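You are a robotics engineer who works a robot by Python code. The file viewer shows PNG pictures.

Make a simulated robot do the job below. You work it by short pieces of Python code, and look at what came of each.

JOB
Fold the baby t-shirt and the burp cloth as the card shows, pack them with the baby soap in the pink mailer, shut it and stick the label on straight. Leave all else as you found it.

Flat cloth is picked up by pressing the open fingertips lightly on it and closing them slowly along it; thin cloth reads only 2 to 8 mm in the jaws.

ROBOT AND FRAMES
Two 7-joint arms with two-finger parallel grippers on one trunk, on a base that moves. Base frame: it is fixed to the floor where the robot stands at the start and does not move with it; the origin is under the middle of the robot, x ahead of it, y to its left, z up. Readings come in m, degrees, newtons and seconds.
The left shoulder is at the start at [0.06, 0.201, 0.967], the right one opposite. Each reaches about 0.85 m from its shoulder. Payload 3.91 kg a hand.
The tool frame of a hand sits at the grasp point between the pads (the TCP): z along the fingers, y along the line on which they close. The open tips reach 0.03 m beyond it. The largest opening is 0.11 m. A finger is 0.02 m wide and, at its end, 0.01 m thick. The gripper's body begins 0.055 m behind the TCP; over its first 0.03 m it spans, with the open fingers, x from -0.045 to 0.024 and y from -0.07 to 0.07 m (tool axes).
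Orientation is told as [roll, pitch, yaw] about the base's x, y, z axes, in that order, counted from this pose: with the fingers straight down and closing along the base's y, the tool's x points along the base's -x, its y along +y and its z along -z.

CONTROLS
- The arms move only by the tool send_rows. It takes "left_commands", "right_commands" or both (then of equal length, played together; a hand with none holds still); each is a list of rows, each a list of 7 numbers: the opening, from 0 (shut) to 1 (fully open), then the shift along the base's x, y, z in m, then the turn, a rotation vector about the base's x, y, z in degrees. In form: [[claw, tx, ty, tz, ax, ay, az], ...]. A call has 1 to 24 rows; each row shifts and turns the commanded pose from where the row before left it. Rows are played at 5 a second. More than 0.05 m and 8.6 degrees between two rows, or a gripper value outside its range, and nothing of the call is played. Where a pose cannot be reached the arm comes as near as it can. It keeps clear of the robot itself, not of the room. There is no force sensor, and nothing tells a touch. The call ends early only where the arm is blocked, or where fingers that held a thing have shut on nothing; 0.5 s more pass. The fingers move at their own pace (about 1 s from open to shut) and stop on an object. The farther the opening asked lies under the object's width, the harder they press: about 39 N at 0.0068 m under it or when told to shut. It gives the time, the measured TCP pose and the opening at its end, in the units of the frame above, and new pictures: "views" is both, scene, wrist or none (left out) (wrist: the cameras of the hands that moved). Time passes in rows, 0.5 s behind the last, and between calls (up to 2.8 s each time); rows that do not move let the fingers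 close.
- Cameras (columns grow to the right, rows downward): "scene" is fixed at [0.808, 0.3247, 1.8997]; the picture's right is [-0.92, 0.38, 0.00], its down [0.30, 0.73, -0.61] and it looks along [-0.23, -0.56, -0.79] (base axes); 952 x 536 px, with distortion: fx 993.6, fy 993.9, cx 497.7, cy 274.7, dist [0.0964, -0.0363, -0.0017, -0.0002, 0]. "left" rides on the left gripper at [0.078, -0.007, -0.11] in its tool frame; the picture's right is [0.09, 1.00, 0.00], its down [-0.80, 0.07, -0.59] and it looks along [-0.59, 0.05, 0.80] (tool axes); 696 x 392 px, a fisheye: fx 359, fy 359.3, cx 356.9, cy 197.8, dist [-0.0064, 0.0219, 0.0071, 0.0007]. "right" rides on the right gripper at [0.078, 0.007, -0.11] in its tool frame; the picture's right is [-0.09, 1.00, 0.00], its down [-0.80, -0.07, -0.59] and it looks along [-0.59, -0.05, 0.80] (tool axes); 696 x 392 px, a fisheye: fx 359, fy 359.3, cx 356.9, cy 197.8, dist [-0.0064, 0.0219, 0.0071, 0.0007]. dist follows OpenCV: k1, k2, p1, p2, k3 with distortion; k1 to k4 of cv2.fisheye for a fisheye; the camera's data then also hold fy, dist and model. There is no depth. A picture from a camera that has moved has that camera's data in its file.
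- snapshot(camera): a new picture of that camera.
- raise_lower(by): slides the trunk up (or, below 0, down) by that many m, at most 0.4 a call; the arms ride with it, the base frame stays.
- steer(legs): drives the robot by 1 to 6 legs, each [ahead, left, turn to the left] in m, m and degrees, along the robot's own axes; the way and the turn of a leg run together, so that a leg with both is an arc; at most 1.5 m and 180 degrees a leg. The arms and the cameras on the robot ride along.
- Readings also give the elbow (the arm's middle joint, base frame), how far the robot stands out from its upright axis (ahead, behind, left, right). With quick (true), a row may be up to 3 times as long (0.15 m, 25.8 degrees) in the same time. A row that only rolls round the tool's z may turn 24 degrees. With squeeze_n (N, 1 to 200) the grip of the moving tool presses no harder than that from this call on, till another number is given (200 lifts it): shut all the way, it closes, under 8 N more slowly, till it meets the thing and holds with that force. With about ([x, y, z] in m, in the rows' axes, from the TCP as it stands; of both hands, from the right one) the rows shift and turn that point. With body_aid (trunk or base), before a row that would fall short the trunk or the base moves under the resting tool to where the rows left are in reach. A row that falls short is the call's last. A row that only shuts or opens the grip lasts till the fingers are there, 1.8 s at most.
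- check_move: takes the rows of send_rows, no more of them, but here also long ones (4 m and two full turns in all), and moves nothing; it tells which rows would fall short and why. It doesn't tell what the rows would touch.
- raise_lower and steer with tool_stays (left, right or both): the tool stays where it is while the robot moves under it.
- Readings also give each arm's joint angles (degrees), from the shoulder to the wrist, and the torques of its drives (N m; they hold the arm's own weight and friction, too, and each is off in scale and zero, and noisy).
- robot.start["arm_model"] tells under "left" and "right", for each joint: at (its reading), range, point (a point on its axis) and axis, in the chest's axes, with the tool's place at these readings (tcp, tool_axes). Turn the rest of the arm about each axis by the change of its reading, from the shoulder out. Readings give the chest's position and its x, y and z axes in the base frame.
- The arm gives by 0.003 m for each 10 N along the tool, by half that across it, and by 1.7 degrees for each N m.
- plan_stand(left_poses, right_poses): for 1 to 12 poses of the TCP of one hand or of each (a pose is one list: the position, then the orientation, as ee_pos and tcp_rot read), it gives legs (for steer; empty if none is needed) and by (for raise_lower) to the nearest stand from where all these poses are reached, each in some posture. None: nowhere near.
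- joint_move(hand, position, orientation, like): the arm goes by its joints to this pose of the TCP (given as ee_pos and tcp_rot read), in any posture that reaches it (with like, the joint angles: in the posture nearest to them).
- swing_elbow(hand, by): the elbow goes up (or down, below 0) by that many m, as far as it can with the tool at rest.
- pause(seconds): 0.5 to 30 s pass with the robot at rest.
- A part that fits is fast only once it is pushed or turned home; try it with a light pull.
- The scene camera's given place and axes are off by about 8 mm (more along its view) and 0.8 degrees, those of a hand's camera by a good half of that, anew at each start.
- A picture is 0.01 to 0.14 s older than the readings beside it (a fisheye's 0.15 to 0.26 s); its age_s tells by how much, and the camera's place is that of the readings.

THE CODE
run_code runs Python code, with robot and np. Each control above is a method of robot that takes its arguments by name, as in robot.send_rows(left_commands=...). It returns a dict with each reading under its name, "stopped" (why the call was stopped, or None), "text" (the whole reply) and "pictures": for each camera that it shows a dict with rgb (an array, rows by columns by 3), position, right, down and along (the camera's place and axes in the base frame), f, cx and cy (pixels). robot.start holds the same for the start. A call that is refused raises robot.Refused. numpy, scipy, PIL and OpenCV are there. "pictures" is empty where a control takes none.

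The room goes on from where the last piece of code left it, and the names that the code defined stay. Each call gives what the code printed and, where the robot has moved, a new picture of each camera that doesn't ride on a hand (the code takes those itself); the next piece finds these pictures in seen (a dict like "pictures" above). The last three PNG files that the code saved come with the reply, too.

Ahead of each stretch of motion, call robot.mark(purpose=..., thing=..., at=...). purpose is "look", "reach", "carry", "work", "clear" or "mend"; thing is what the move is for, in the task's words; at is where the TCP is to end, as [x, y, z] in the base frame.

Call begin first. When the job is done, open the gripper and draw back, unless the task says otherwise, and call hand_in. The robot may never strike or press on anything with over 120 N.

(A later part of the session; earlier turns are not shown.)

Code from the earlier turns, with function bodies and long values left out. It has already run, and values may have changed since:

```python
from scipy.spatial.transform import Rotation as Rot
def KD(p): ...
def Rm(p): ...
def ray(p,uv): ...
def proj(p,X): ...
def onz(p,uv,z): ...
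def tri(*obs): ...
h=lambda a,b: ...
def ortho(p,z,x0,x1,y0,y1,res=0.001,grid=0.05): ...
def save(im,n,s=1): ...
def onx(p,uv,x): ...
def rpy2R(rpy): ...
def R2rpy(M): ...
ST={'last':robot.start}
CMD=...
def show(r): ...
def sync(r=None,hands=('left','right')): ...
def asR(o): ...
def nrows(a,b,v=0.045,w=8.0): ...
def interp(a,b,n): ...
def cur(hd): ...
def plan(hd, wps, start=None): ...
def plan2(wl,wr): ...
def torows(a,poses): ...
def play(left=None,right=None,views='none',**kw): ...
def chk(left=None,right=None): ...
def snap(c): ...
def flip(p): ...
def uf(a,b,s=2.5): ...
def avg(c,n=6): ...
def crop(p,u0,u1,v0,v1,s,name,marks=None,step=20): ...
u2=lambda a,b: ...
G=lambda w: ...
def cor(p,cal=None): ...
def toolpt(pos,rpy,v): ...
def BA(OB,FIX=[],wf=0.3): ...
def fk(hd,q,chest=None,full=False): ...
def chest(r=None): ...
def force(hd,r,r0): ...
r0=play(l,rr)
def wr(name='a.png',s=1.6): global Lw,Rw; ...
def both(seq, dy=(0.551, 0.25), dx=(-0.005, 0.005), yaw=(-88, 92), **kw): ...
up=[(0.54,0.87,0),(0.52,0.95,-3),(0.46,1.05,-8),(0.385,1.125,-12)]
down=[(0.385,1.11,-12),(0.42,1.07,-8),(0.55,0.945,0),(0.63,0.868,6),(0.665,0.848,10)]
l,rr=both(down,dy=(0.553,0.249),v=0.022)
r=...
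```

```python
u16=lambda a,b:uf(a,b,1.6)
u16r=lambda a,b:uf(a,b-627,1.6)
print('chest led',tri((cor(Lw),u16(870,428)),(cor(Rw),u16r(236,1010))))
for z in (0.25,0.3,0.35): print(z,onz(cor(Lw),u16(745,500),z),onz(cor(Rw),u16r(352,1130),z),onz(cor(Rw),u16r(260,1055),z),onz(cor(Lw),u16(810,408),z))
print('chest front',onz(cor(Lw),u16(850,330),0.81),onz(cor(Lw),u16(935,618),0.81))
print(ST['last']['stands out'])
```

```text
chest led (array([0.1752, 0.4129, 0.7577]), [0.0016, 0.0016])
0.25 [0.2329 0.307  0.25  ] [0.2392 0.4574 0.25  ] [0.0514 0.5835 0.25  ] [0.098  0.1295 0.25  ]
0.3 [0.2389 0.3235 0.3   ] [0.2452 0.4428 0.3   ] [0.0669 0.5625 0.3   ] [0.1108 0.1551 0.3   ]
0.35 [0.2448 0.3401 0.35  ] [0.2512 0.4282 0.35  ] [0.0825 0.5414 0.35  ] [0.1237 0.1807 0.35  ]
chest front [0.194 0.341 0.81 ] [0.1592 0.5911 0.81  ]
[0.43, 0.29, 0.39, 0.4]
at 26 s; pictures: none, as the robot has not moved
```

```python
robot.mark(purpose='work',thing='baby t-shirt',at=[0.665,0.553,0.848])
r=robot.steer(legs=[[0.08,0,0]],tool_stays='both'); show(r); print(r['robot x, y, heading']); sync(r)
down=[(0.385,1.11,-12),(0.42,1.07,-8),(0.55,0.945,3),(0.63,0.868,13),(0.672,0.846,20)]
l,rr=both(down,dy=(0.553,0.249),v=0.022)
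if not r['stopped'] and chk(l,rr):
    r=play(l,rr); wr()
```

```text
left pos [0.3792, 0.5506, 1.1254] rot [11.8, -0.6, -88.0] open 0.0043 | err mm [-0.8 -0.4  0.4] | q [-17.2, -14.2, 11.8, 102.2, -20.1, 90.4, -61.6] tq [-0.32, -0.46, 1.98, -6.64, -0.26, -0.09, -0.05] elb [0.063, 0.69, 1.267]
right pos [0.3896, 0.2498, 1.1255] rot [-11.9, 0.3, 91.8] open 0.0051 | err mm [-0.4 -0.2  0.5] | q [1.8, -3.0, 46.1, 98.3, -20.5, 89.0, -48.6] tq [-0.81, -1.63, 1.27, -9.39, -0.14, -0.02, 0.16] elb [0.123, 0.036, 1.284]
t 28.6 stopped None
[0.0851, 0.3556, -0.2]
every row is in reach
left pos [0.6669, 0.5529, 0.8458] rot [-20.0, 0.6, -88.1] open 0.0043 | err mm [-0.1 -0.1 -0.2] | q [-2.1, 60.8, 0.7, 46.9, -18.5, 93.8, -79.4] tq [-6.23, -18.37, 1.77, -5.17, -0.19, 0.43, 0.0] elb [0.437, 0.599, 1.125]
right pos [0.6768, 0.2495, 0.846] rot [19.9, -0.7, 91.9] open 0.0049 | err mm [-0.2  0.5  0. ] | q [-2.7, 70.6, 28.5, 37.8, -38.7, 101.4, -68.2] tq [-5.48, -12.72, 2.3, -5.47, 0.05, 0.54, 0.2] elb [0.459, 0.126, 1.077]
t 33.5 stopped None
at 33 s; pictures: scene, a.png
```

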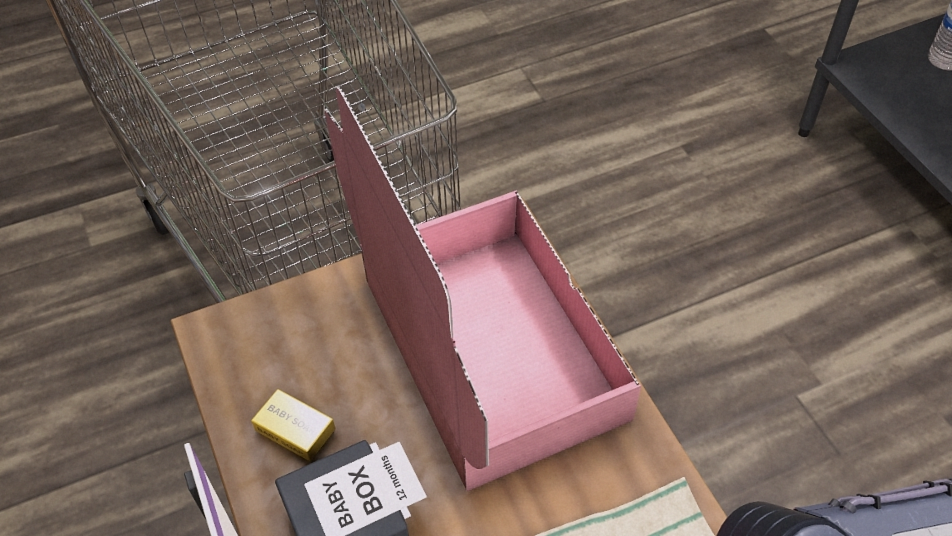

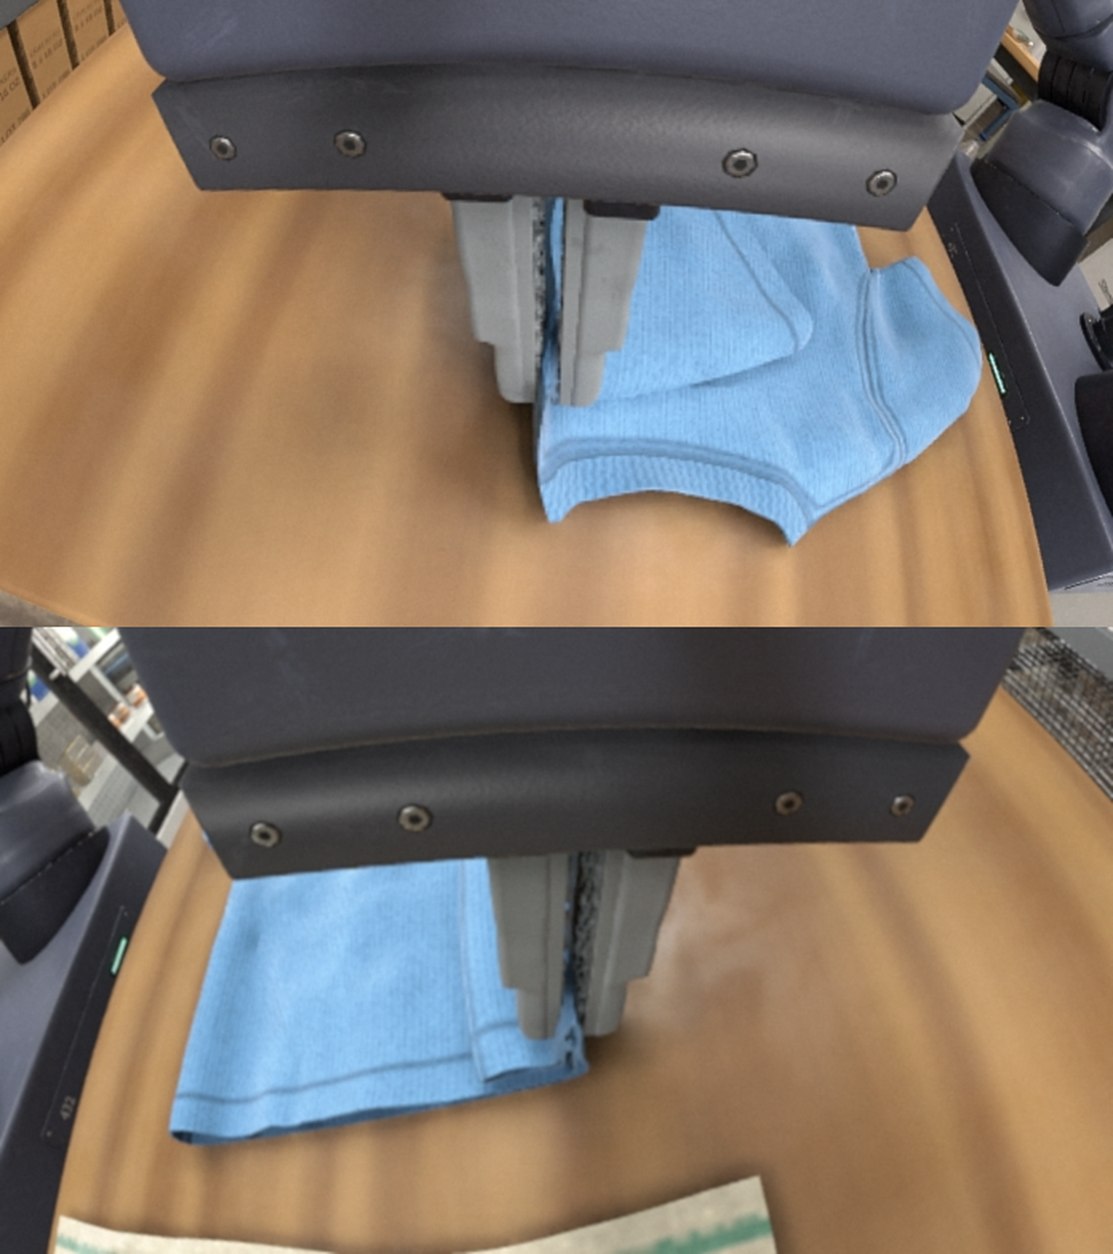

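```python
def tilt(yaw,pitch=0,roll=0): return Rot.from_euler('x',roll,degrees=True).as_matrix()@Rot.from_euler('y',pitch,degrees=True).as_matrix()@rpy2R([0,0,yaw])
robot.mark(purpose='clear',thing='baby t-shirt',at=[0.60,0.553,0.95])
l,rr=plan2([dict(p=[0.685,0.553,0.842],o=tilt(-88,14),g=G(0.04),n=4),dict(p=[0.702,0.553,0.852],o=tilt(-88,8),n=2),dict(p=[0.69,0.553,0.90],o=tilt(-88,3),n=2),dict(p=[0.58,0.53,0.96],o=tilt(-88,0))],
           [dict(p=[0.695,0.249,0.842],o=tilt(92,14),g=G(0.04),n=4),dict(p=[0.712,0.249,0.852],o=tilt(92,8),n=2),dict(p=[0.70,0.249,0.90],o=tilt(92,3),n=2),dict(p=[0.58,0.25,0.96],o=tilt(92,0))])
if chk(l,rr):
    r=play(l,rr); wr()
    save(np.hstack([ortho(cor(Lw),0.806,0.36,0.76,0.34,0.64,0.0005,0.02),ortho(cor(Rw),0.806,0.36,0.76,0.16,0.44,0.0005,0.02)]),'b.png')
```

```text
every row is in reach
left pos [0.5798, 0.5301, 0.9595] rot [-0.1, -0.2, -88.0] open 0.0402 | err mm [-0.2  0.1 -0.5] | q [-10.1, 27.6, 2.1, 85.0, -21.4, 72.9, -68.5] tq [-4.23, -11.38, 2.63, -5.85, -0.09, 0.11, -0.05] elb [0.296, 0.63, 1.257]
right pos [0.5794, 0.2503, 0.9601] rot [0.0, 0.1, 92.0] open 0.04 | err mm [-0.6  0.3  0.1] | q [1.0, 36.4, 33.5, 82.2, -37.4, 79.9, -52.2] tq [-4.35, -8.43, 3.71, -7.31, 0.09, 0.2, 0.19] elb [0.341, 0.054, 1.221]
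t 36.7 stopped None
at 37 s; pictures: scene, a.png, b.png
```

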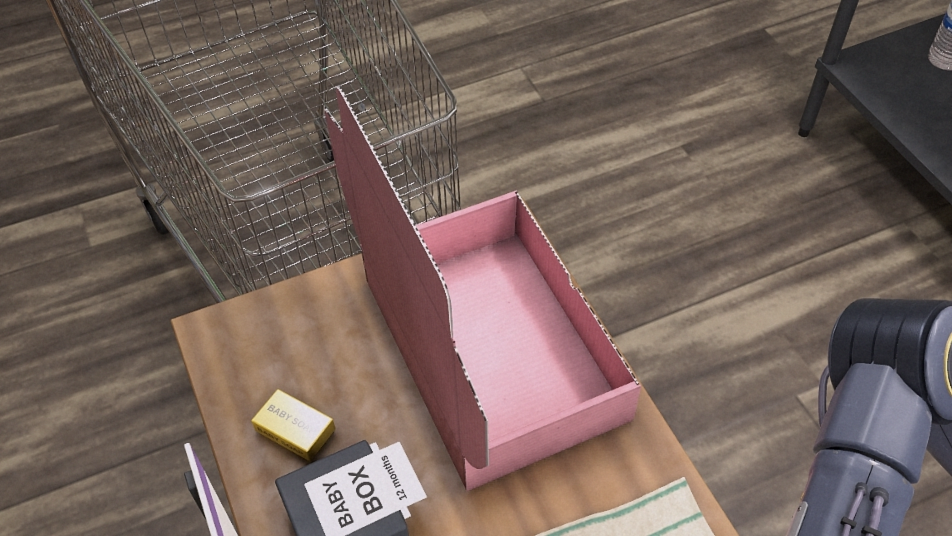

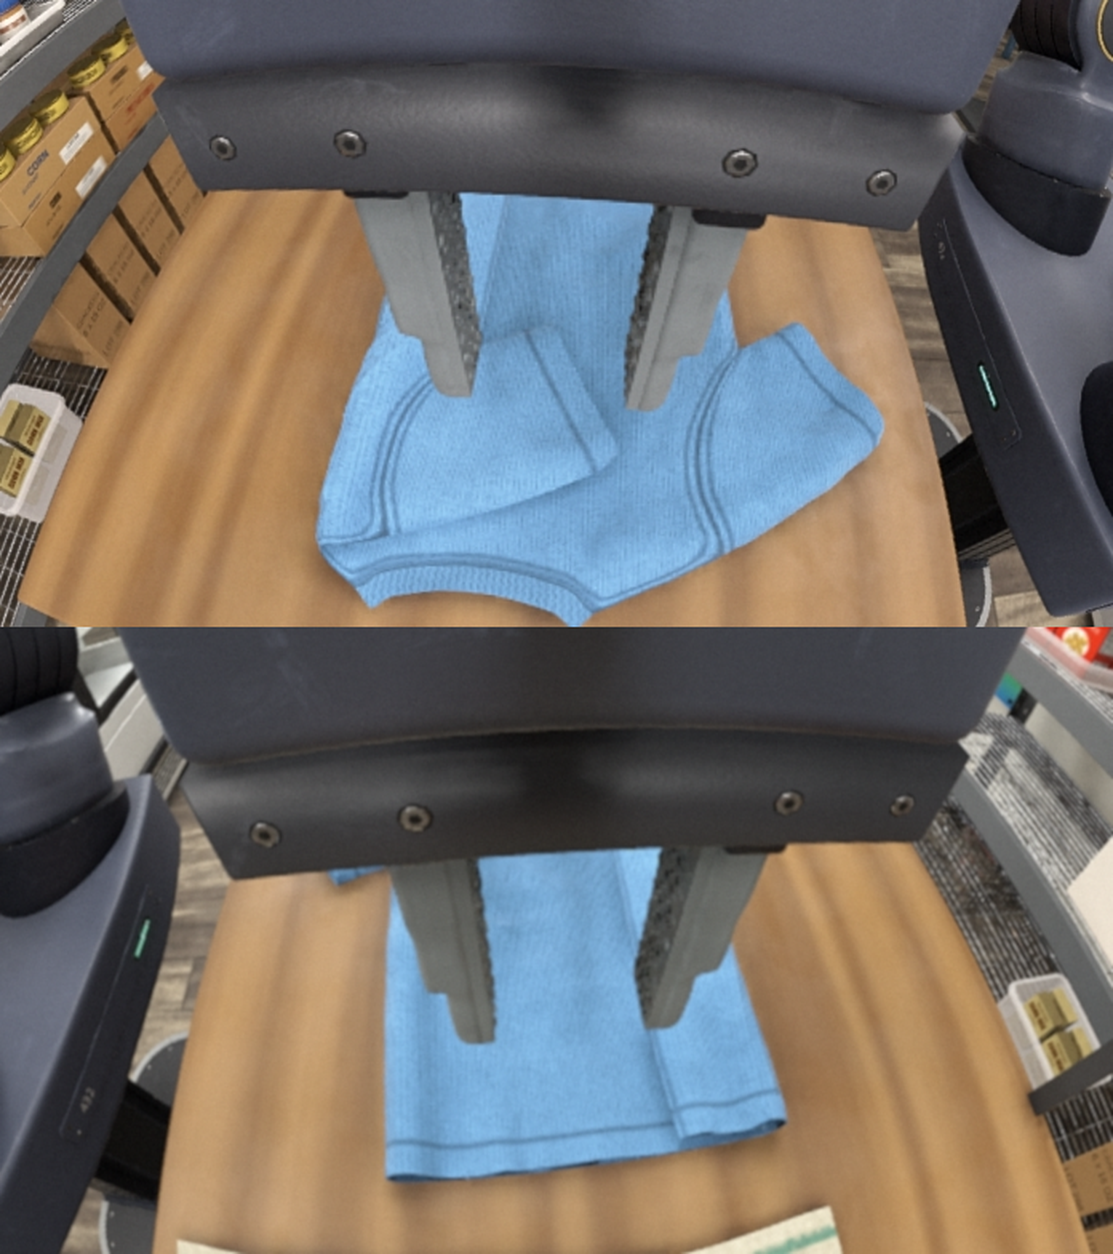

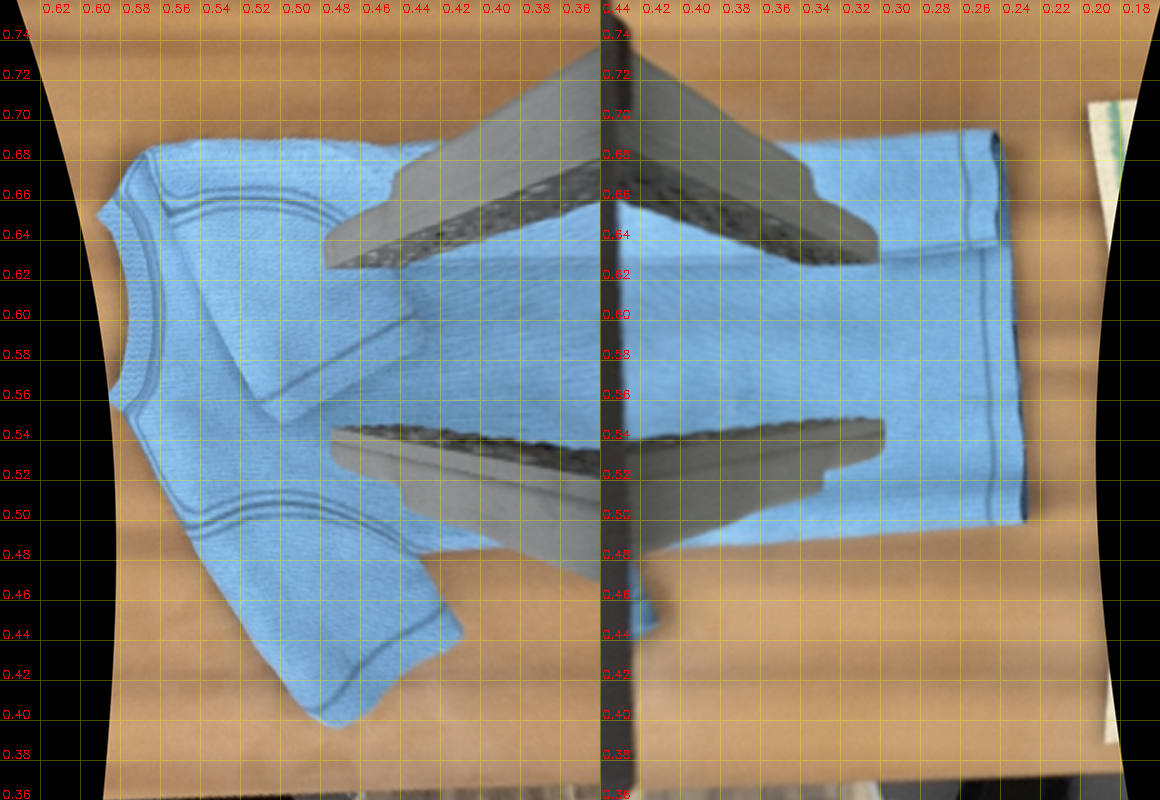

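```python
robot.mark(purpose='reach',thing='baby t-shirt',at=[0.424,0.474,0.8315])
pl=np.array([0.424,0.474]); pr=np.array([0.518,0.246])
l,rr=plan2([dict(p=[*pl,0.865],o=tilt(-87),g=G(0.035)),dict(p=[*pl,0.840],n=2),dict(p=[*pl,0.8313],n=3)],
           [dict(p=[*pr,0.865],o=tilt(93),g=G(0.03)),dict(p=[*pr,0.840],n=2),dict(p=[*pr,0.8310],n=3)])
if chk(l,rr):
    r=play(l,rr); wr()
```

```text
every row is in reach
left pos [0.4237, 0.4736, 0.8326] rot [0.1, -0.1, -87.1] open 0.034 | err mm [-0.3 -0.4  1.3] | q [-18.4, 24.1, 1.2, 125.2, -30.1, 41.4, -42.7] tq [-2.04, -6.83, 1.45, -3.01, -0.27, -0.06, -0.03] elb [0.273, 0.618, 1.272]
right pos [0.5177, 0.2463, 0.8327] rot [0.0, 0.1, 93.0] open 0.0297 | err mm [-0.3  0.3  1.7] | q [5.1, 38.9, 29.6, 105.4, -45.7, 57.3, -41.8] tq [-3.0, -7.58, 2.94, -4.88, 0.03, 0.3, 0.14] elb [0.352, 0.042, 1.207]
t 39.2 stopped None
at 39 s; pictures: scene, a.png
```

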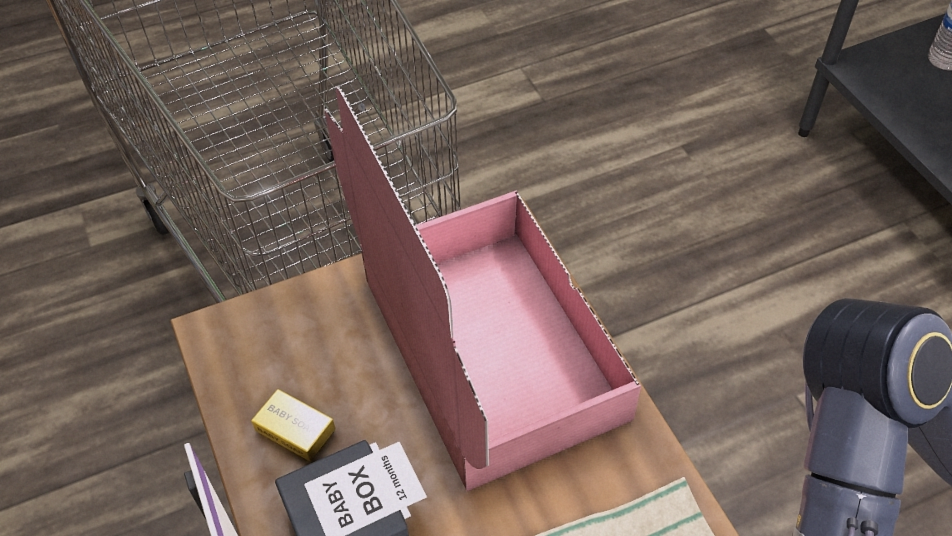

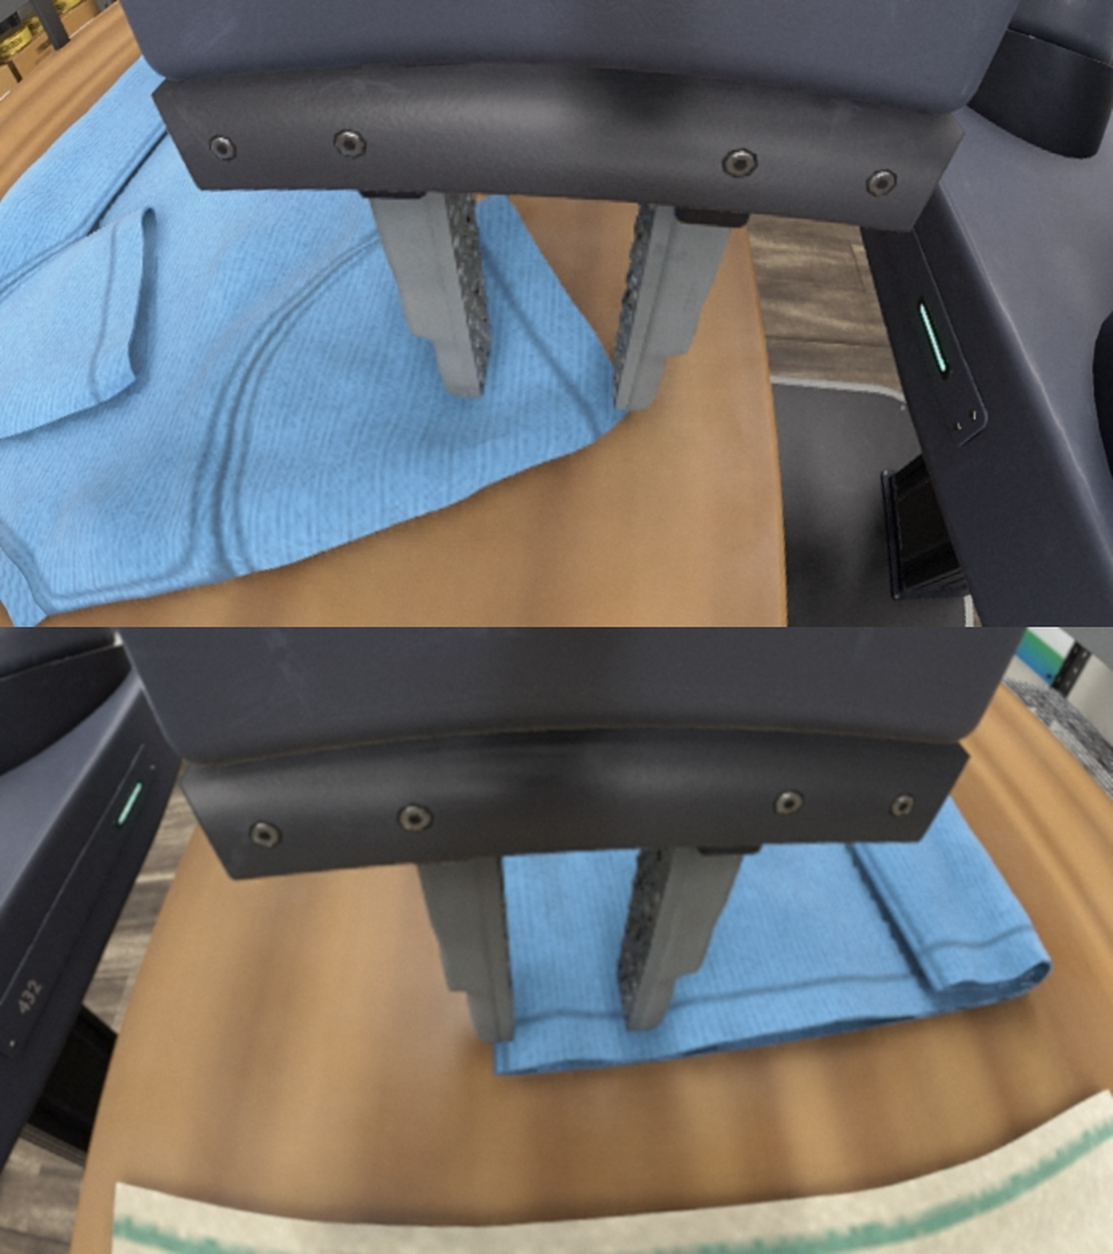

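```python
robot.mark(purpose='work',thing='baby t-shirt',at=[0.438,0.4747,0.8313])
l,rr=plan2([dict(p=[0.4345,0.4745,0.8313],g=G(0.013),n=6),dict(p=[0.438,0.4747,0.8313],g=0),dict(n=3)],
           [dict(p=[0.5265,0.2464,0.8312],g=G(0.013),n=6),dict(p=[0.530,0.2466,0.8312],g=0),dict(n=3)])
r=play(l,rr); wr()
```

```text
left pos [0.438, 0.4746, 0.8325] rot [-0.2, -0.1, -86.9] open 0.0022 | err mm [ 0.  -0.1  1.2] | q [-17.1, 25.6, 1.4, 122.4, -29.4, 42.6, -44.7] tq [-1.97, -7.56, 1.86, -2.79, -0.02, 0.24, -0.07] elb [0.282, 0.618, 1.268]
right pos [0.5296, 0.2468, 0.8329] rot [0.3, 0.1, 92.9] open 0.0041 | err mm [-0.4  0.2  1.7] | q [5.0, 40.3, 29.5, 102.6, -45.5, 58.6, -43.1] tq [-3.56, -7.15, 2.88, -4.89, -0.06, -0.21, 0.16] elb [0.358, 0.044, 1.202]
t 41.3 stopped None
at 41 s; pictures: scene, a.png
```

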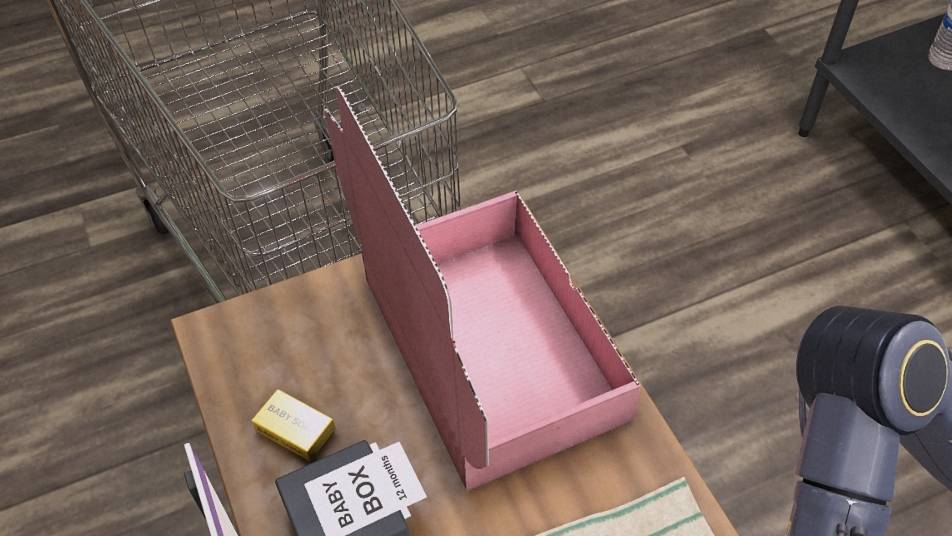

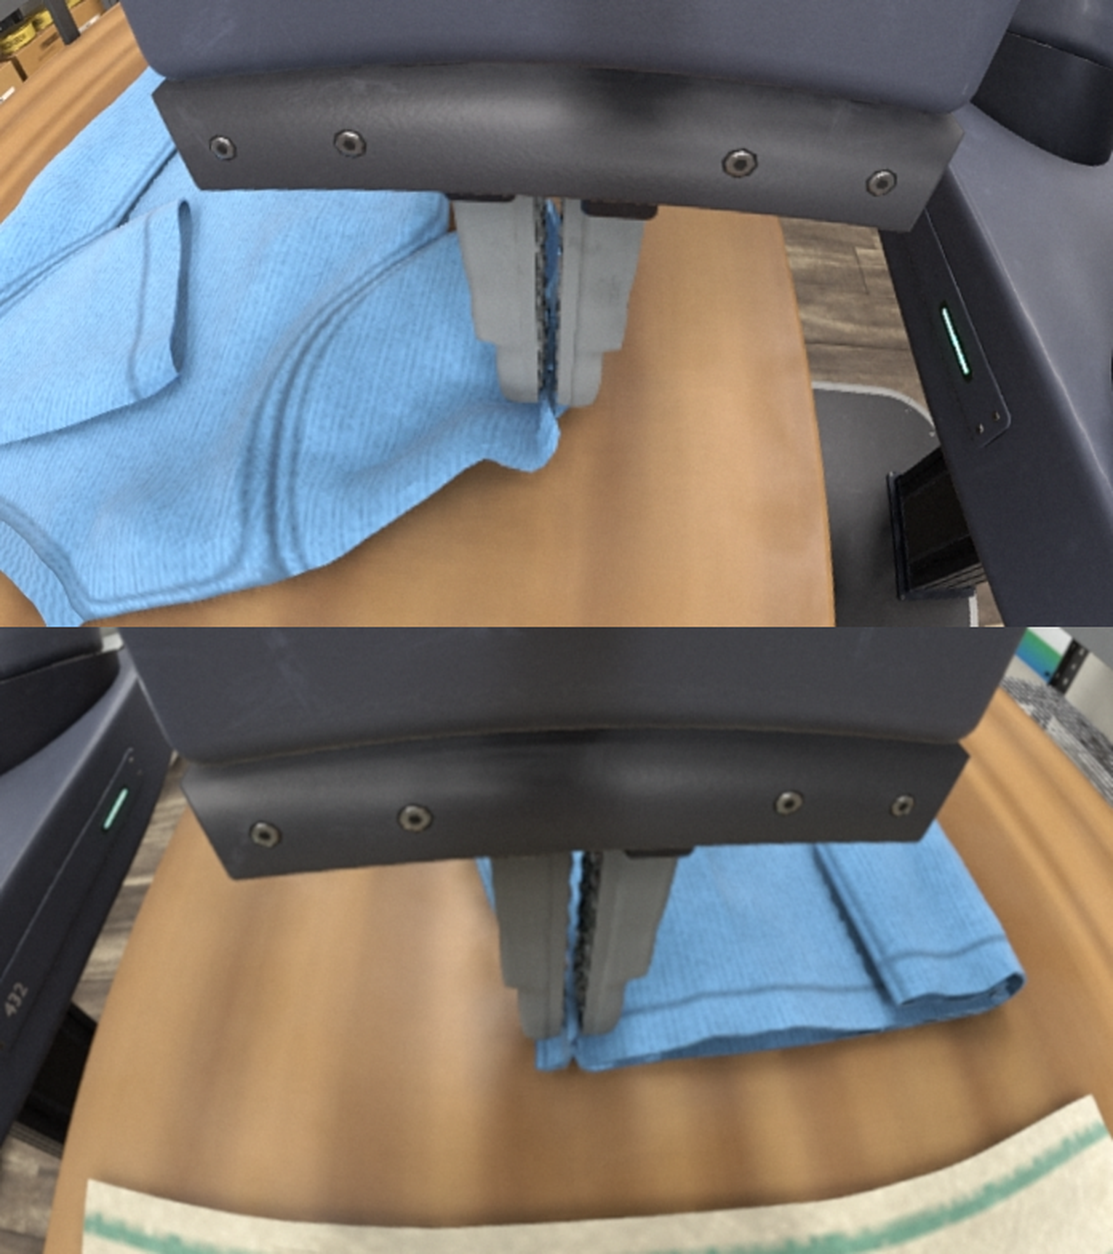

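```python
def tcp_from_tip(tip,M): return np.array(tip,float)-0.03*M[:,2]
def arc(hd,t1,H,oris,n=14,g=None,t0=None):
    p,M,g0=cur(hd); t0=p+0.03*M[:,2] if t0 is None else np.array(t0); t1=np.array(t1,float); out=[]
    for k in range(1,n+1):
        th=np.pi*k/n; s=(1-np.cos(th))/2
        tip=t0+(t1-t0)*s; tip[2]+=H*np.sin(th)
        Mk=oris(k/n); out.append((tcp_from_tip(tip,Mk),Mk,g0 if g is None else g))
    return out
print(CMD)
robot.mark(purpose='work',thing='baby t-shirt',at=[0.645,0.486,0.85])
l=arc('left',[0.631,0.486,0.822],0.07,lambda t:tilt(-87,25*t),n=14)
rr=arc('right',[0.566,0.2486,0.818],0.018,lambda t:tilt(93,35*t),n=14)
if chk(l,rr):
    r=play(l,rr); wr()
```

```text
{'left': {'p': array([0.438 , 0.4747, 0.8313]), 'R': array([[-0.0523,  0.9986,  0.    ],
       [ 0.9986,  0.0523,  0.    ],
       [ 0.    ,  0.    , -1.    ]]), 'g': np.float64(0.0)}, 'right': {'p': array([0.53  , 0.2466, 0.8312]), 'R': array([[ 0.0523, -0.9986,  0.    ],
       [-0.9986, -0.0523,  0.    ],
       [ 0.    ,  0.    , -1.    ]]), 'g': np.float64(0.0)}}
every row is in reach
left pos [0.6435, 0.4859, 0.8488] rot [-25.2, 1.4, -87.2] open 0.0022 | err mm [-0.2 -0.1 -0.4] | q [-7.0, 62.9, 3.6, 48.0, -17.0, 97.9, -70.8] tq [-6.77, -18.21, 2.03, -5.36, 0.0, 0.62, -0.03] elb [0.441, 0.571, 1.124]
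right pos [0.5825, 0.2485, 0.8431] rot [34.9, -1.8, 92.5] open 0.0041 | err mm [-0.7 -0.1  0.5] | q [1.9, 63.9, 28.6, 58.7, -29.4, 103.1, -61.5] tq [-5.59, -11.33, 3.52, -5.31, 0.25, 0.82, 0.18] elb [0.444, 0.09, 1.103]
t 44.7 stopped None
at 45 s; pictures: scene, a.png
```

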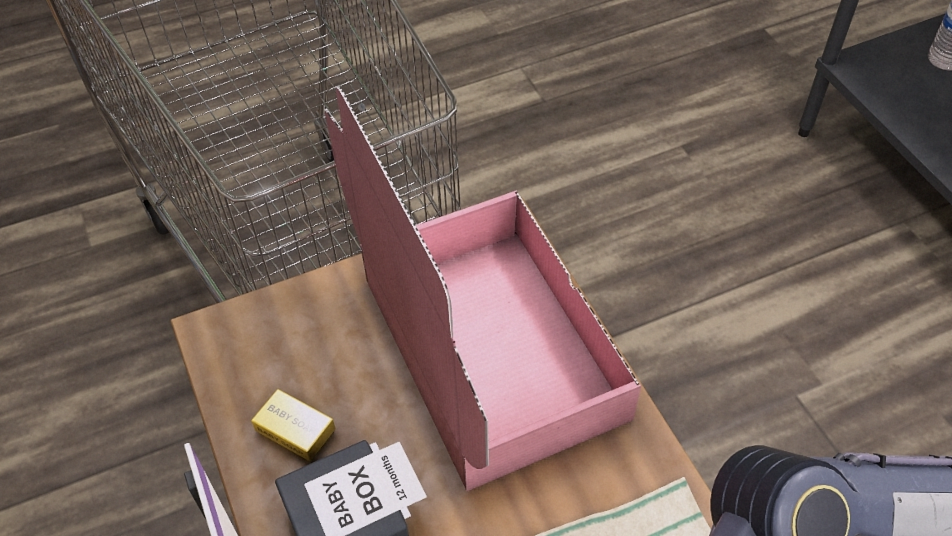

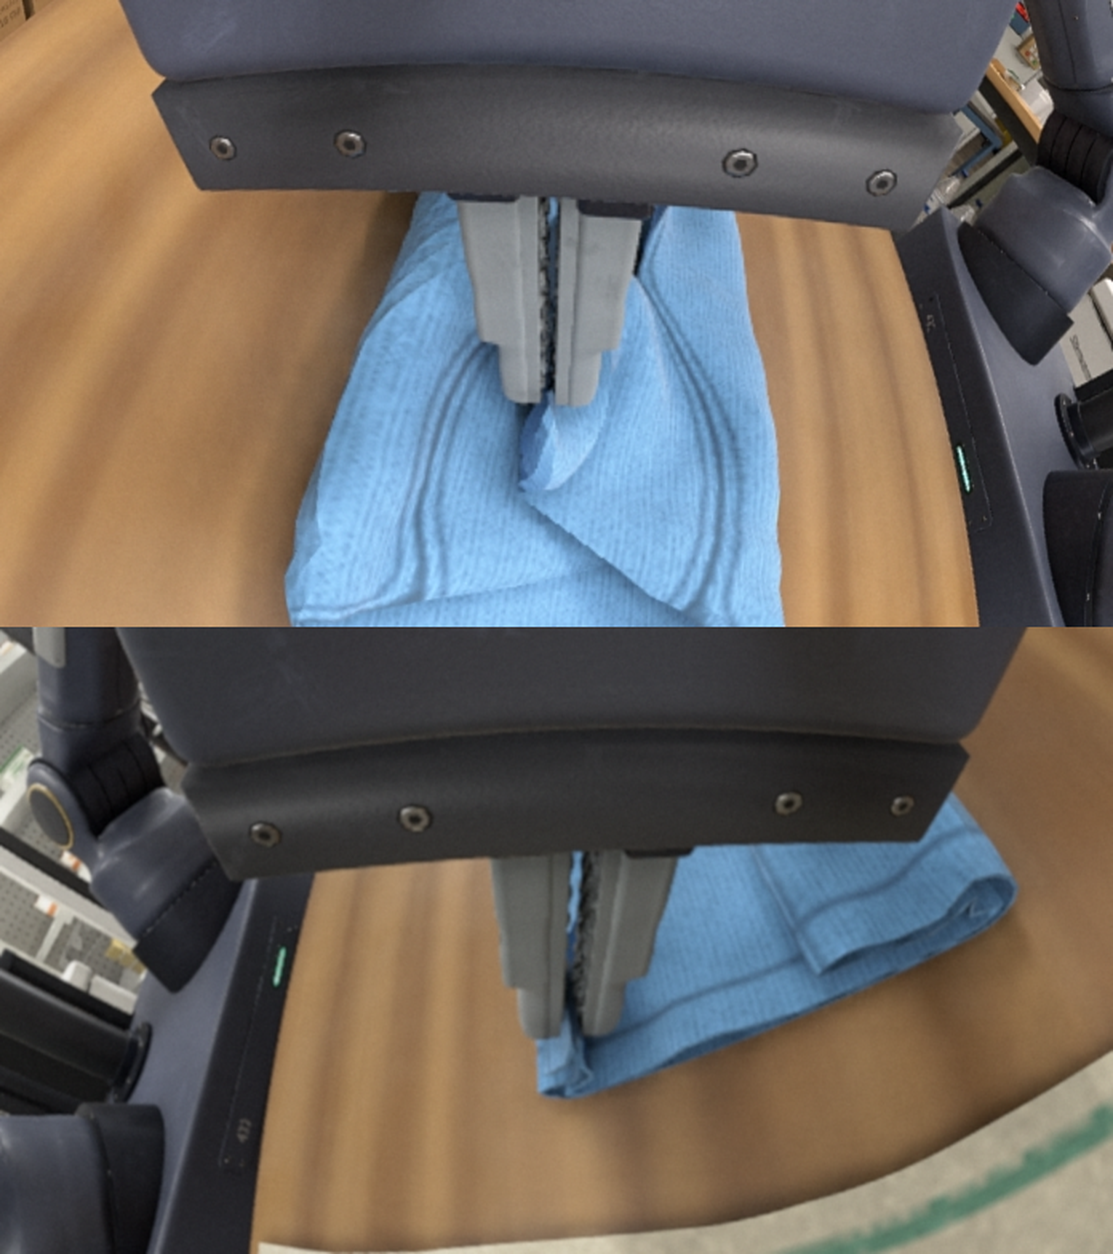

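```python
save(np.hstack([ortho(cor(Lw),0.809,0.46,0.76,0.38,0.62,0.0004,0.02),ortho(cor(Rw),0.809,0.46,0.76,0.18,0.36,0.0004,0.02)]),'b.png')
```

```text
at 45 s; pictures: b.png
```

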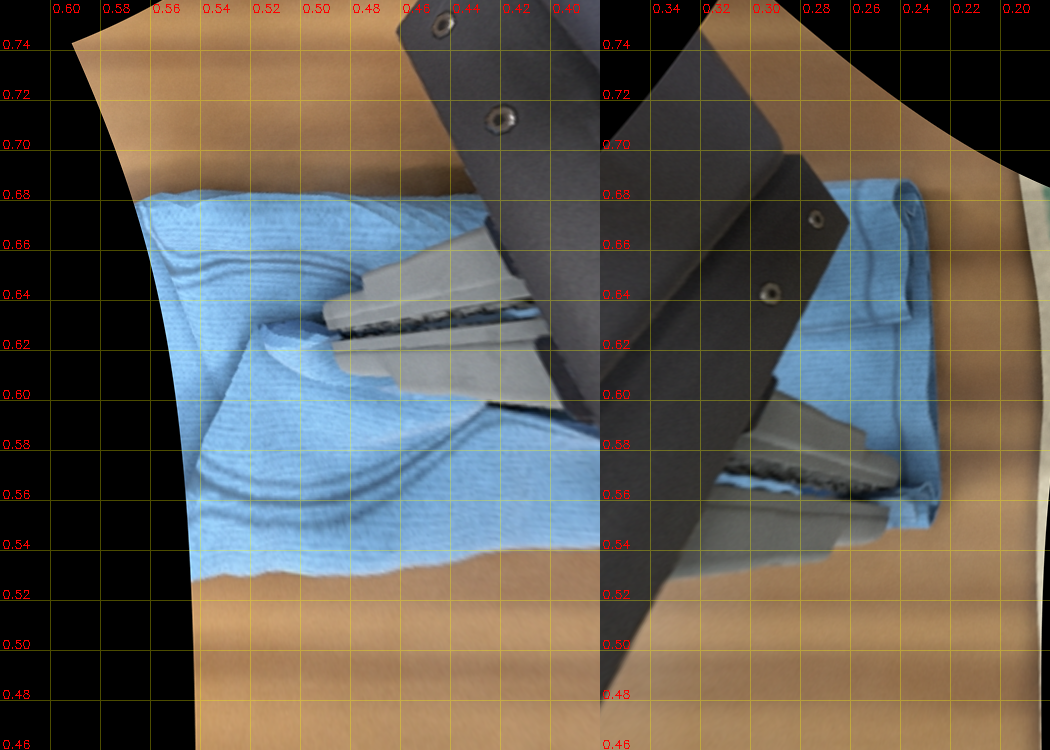

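```python
def T(tip,M,**k): return dict(p=tcp_from_tip(tip,M),o=M,**k)
robot.mark(purpose='clear',thing='baby t-shirt',at=[0.61,0.53,0.96])
l,rr=plan2([T([0.636,0.486,0.825],tilt(-87,22),g=G(0.03),n=2),T([0.655,0.486,0.827],tilt(-87,12),n=3),T([0.685,0.486,0.834],tilt(-87,4),n=3),T([0.68,0.49,0.87],tilt(-87,0),n=2),dict(p=[0.61,0.54,0.96],o=tilt(-87))],
           [T([0.571,0.2486,0.823],tilt(93,30),g=G(0.026),n=2),T([0.586,0.2486,0.823],tilt(93,18),n=3),T([0.612,0.2486,0.826],tilt(93,6),n=3),T([0.618,0.2486,0.87],tilt(93,0),n=2),dict(p=[0.615,0.25,0.96],o=tilt(93))])
if chk(l,rr):
    r=play(l,rr); wr()
    save(np.hstack([ortho(cor(Lw),0.81,0.46,0.76,0.34,0.64,0.0005,0.02),ortho(cor(Rw),0.81,0.46,0.76,0.16,0.44,0.0005,0.02)]),'b.png')
```

```text
every row is in reach
left pos [0.6103, 0.54, 0.9599] rot [0.0, -0.1, -86.9] open 0.0302 | err mm [ 0.3  0.  -0.1] | q [-7.7, 31.9, 3.1, 77.6, -22.1, 75.3, -69.8] tq [-4.96, -12.71, 2.47, -5.98, -0.11, 0.2, -0.02] elb [0.319, 0.629, 1.245]
right pos [0.6144, 0.2511, 0.9606] rot [0.3, 0.2, 93.1] open 0.0259 | err mm [-0.6  1.1  0.6] | q [-0.7, 41.5, 32.1, 73.1, -38.7, 83.1, -56.3] tq [-4.42, -9.62, 3.56, -6.45, 0.05, 0.0, 0.21] elb [0.364, 0.066, 1.206]
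t 47.9 stopped None
at 48 s; pictures: scene, a.png, b.png
```

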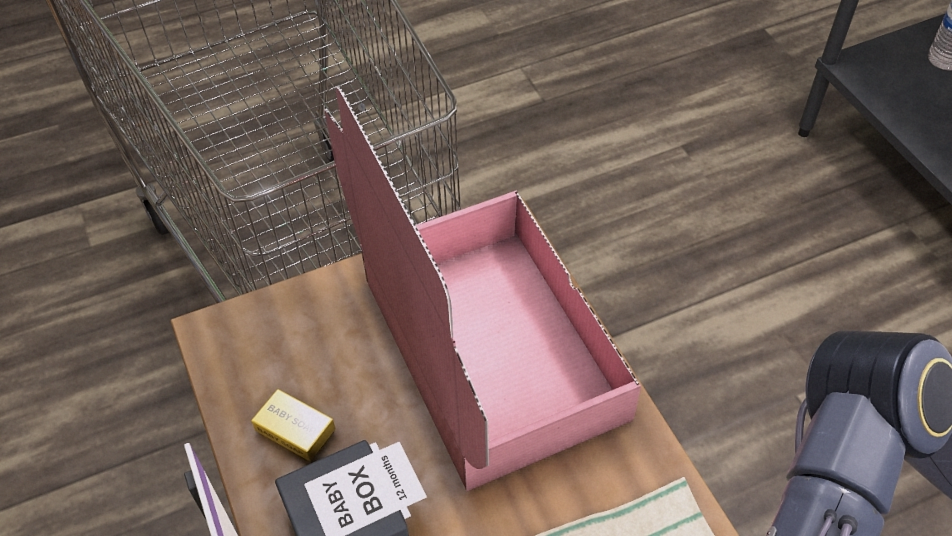

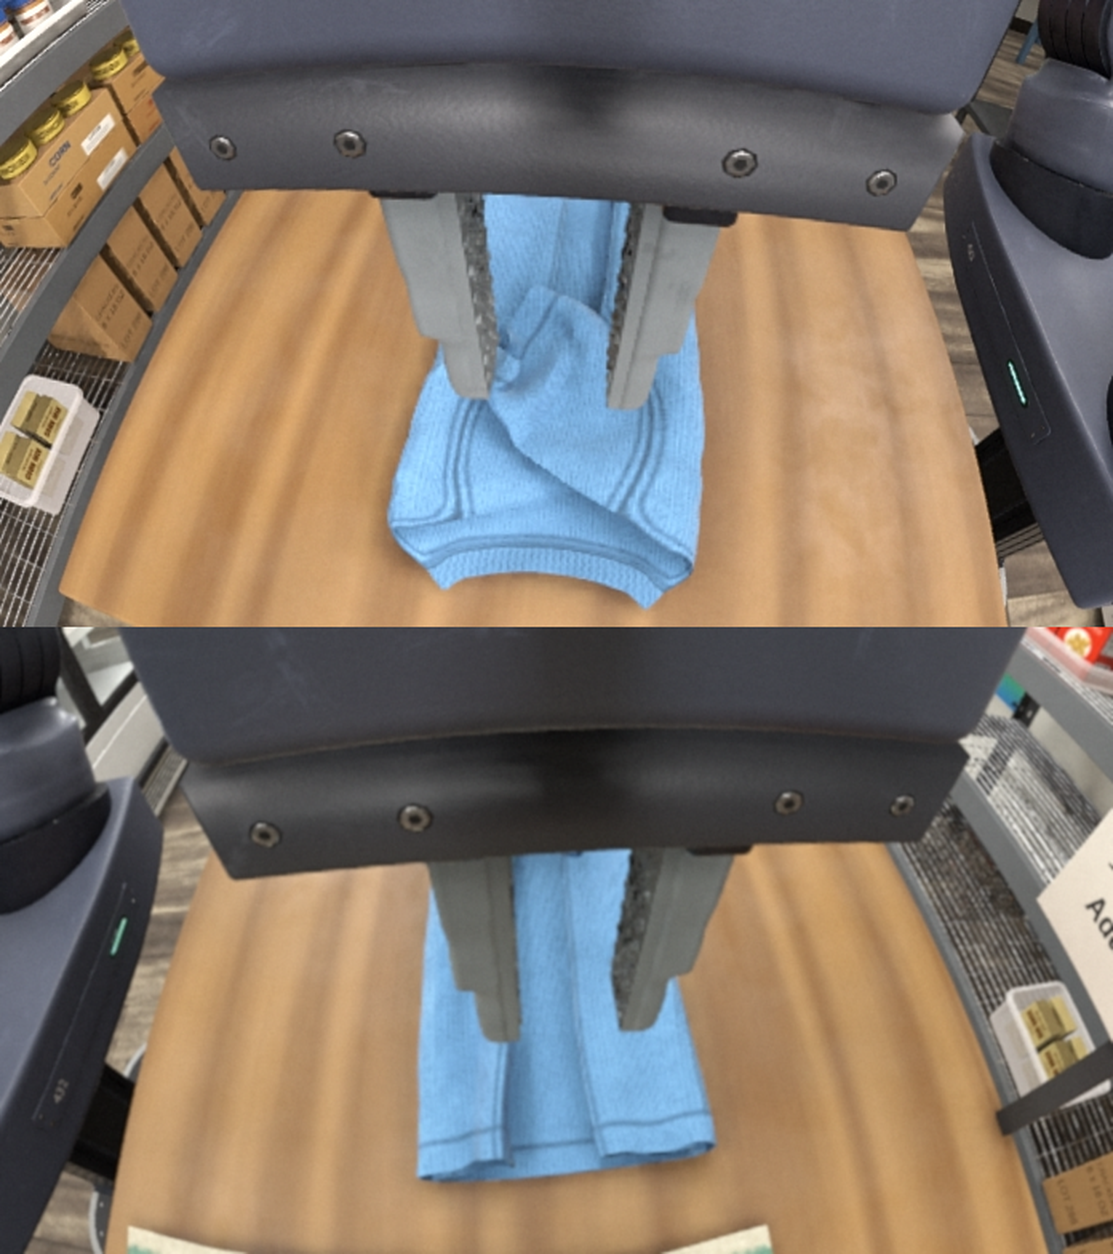

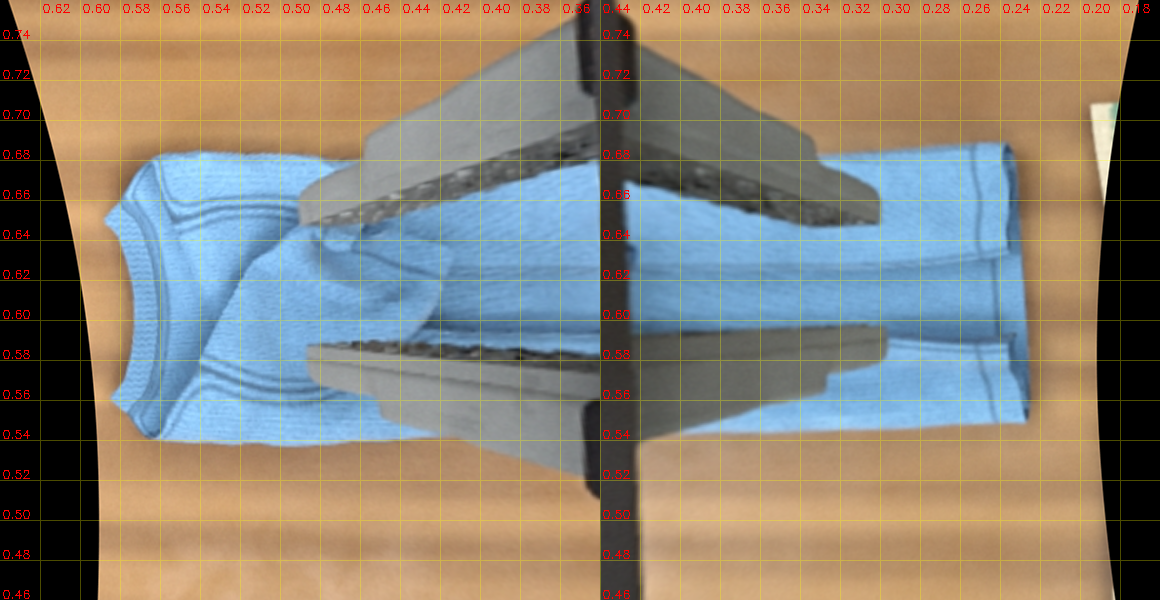

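```python
robot.mark(purpose='reach',thing='baby t-shirt',at=[0.610,0.535,0.834])
pl=np.array([0.610,0.535]); pr=np.array([0.617,0.255])
l,rr=plan2([dict(p=[*pl,0.87],o=tilt(-88.5),g=G(0.085),n=4),dict(p=[*pl,0.845],n=2),dict(p=[*pl,0.8338],n=3)],
           [dict(p=[*pr,0.87],o=tilt(91.5),g=G(0.085),n=4),dict(p=[*pr,0.845],n=2),dict(p=[*pr,0.8338],n=3)])
def slide(z,n=14,ang=68,c1=(0.585,0.385)):
    c0=(pl+pr)/2; L_=[];R_=[]
    for k in range(1,n+1):
        t=(1-np.cos(np.pi*k/n))/2*0.5+0.5*k/n; a=np.radians(ang*t); Q=np.array([[np.cos(a),-np.sin(a)],[np.sin(a),np.cos(a)]]); c=c0+(np.array(c1)-c0)*t
        L_.append((np.r_[c+Q@(pl-c0)*1.005,z[0]],tilt(-88.5+ang*t),G(0.085))); R_.append((np.r_[c+Q@(pr-c0)*1.005,z[1]],tilt(91.5+ang*t),G(0.085)))
    return L_,R_
sl,sr=slide((0.8338,0.8338))
if chk(l+sl,rr+sr):
    r=play(l,rr); wr()
```

```text
every row is in reach
left pos [0.6102, 0.5353, 0.8348] rot [0.0, -0.3, -88.6] open 0.0756 | err mm [0.2 0.3 1. ] | q [-5.2, 40.9, -0.3, 86.9, -23.8, 56.2, -69.4] tq [-3.75, -12.18, 2.0, -4.05, -0.14, -0.02, 0.01] elb [0.363, 0.622, 1.214]
right pos [0.6163, 0.256, 0.8356] rot [-0.1, 0.0, 91.5] open 0.0845 | err mm [-0.7  1.   1.8] | q [1.6, 49.9, 26.7, 82.1, -44.0, 65.9, -50.4] tq [-4.78, -9.31, 3.6, -5.09, 0.13, 0.1, 0.15] elb [0.399, 0.069, 1.169]
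t 50.5 stopped None
at 51 s; pictures: scene, a.png
```

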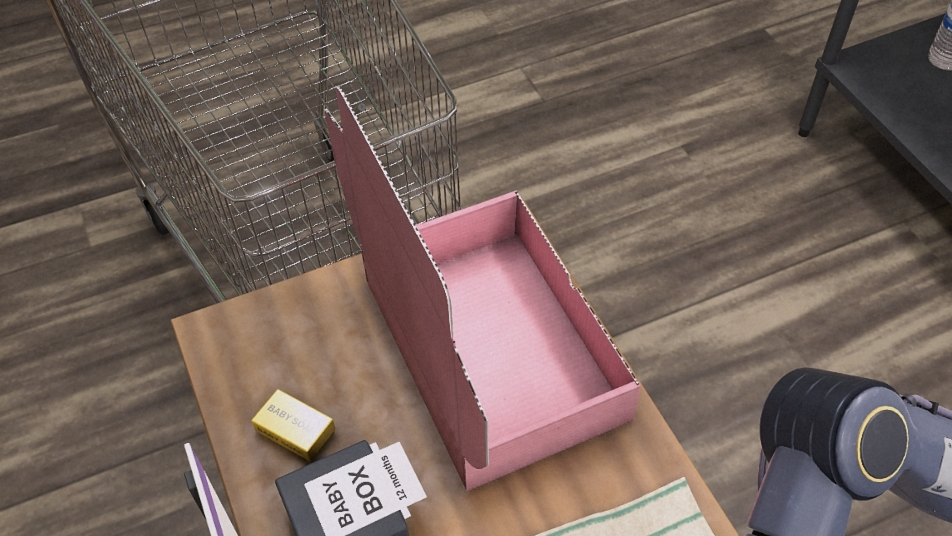

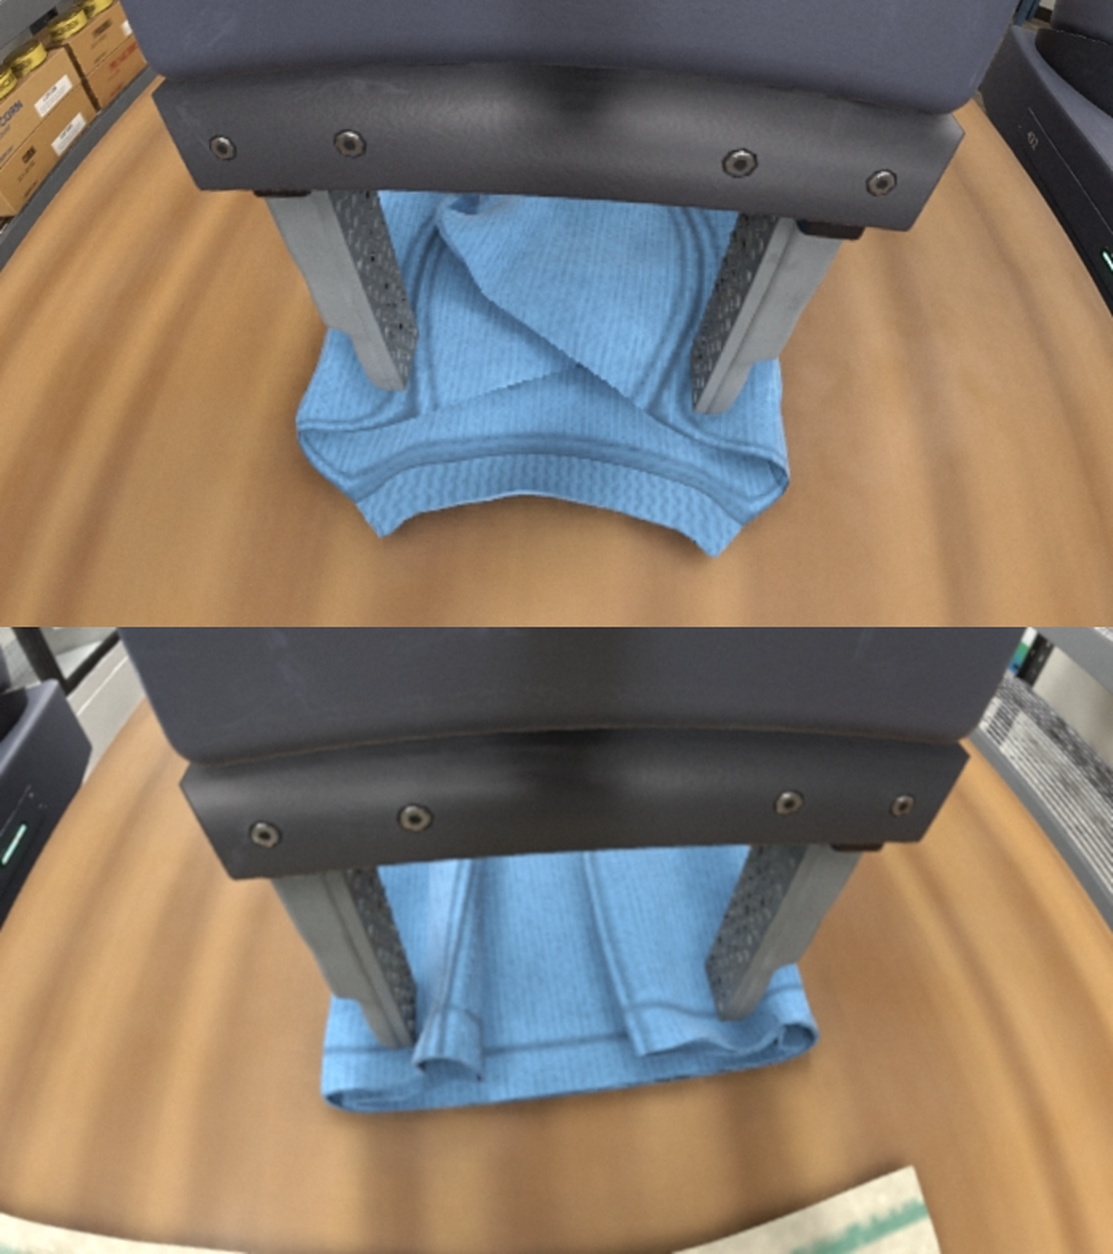

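```python
s=robot.snapshot(camera='left'); print({k:s[k] for k in s if 'opening' in k or 'ee_pos' in k})
robot.mark(purpose='work',thing='baby t-shirt',at=[0.454,0.434,0.8333])
sl,sr=slide((0.8333,0.8338),n=16)
gl=s.get('left_opening',0.085)
print(gl)
if chk(sl,sr):
    r=play(sl,sr); wr()
```

```text
{}
0.085
every row is in reach
left pos [0.4539, 0.4351, 0.8346] rot [0.2, -0.3, -20.7] open 0.0848 | err mm [0.7 0.7 1.3] | q [-37.2, 31.3, -16.4, 117.3, -15.8, 41.0, 14.7] tq [-3.33, -7.64, 1.6, -2.35, 0.18, 0.15, -0.02] elb [0.282, 0.553, 1.275]
right pos [0.7165, 0.3362, 0.8353] rot [0.2, -0.1, 159.5] open 0.0845 | err mm [-0.3  0.6  1.5] | q [-8.0, 73.0, 35.4, 41.4, -52.7, 83.9, -124.4] tq [-6.13, -11.47, 3.22, -5.17, 0.1, -0.1, 0.13] elb [0.461, 0.159, 1.075]
t 54.3 stopped None
at 54 s; pictures: scene, a.png
```

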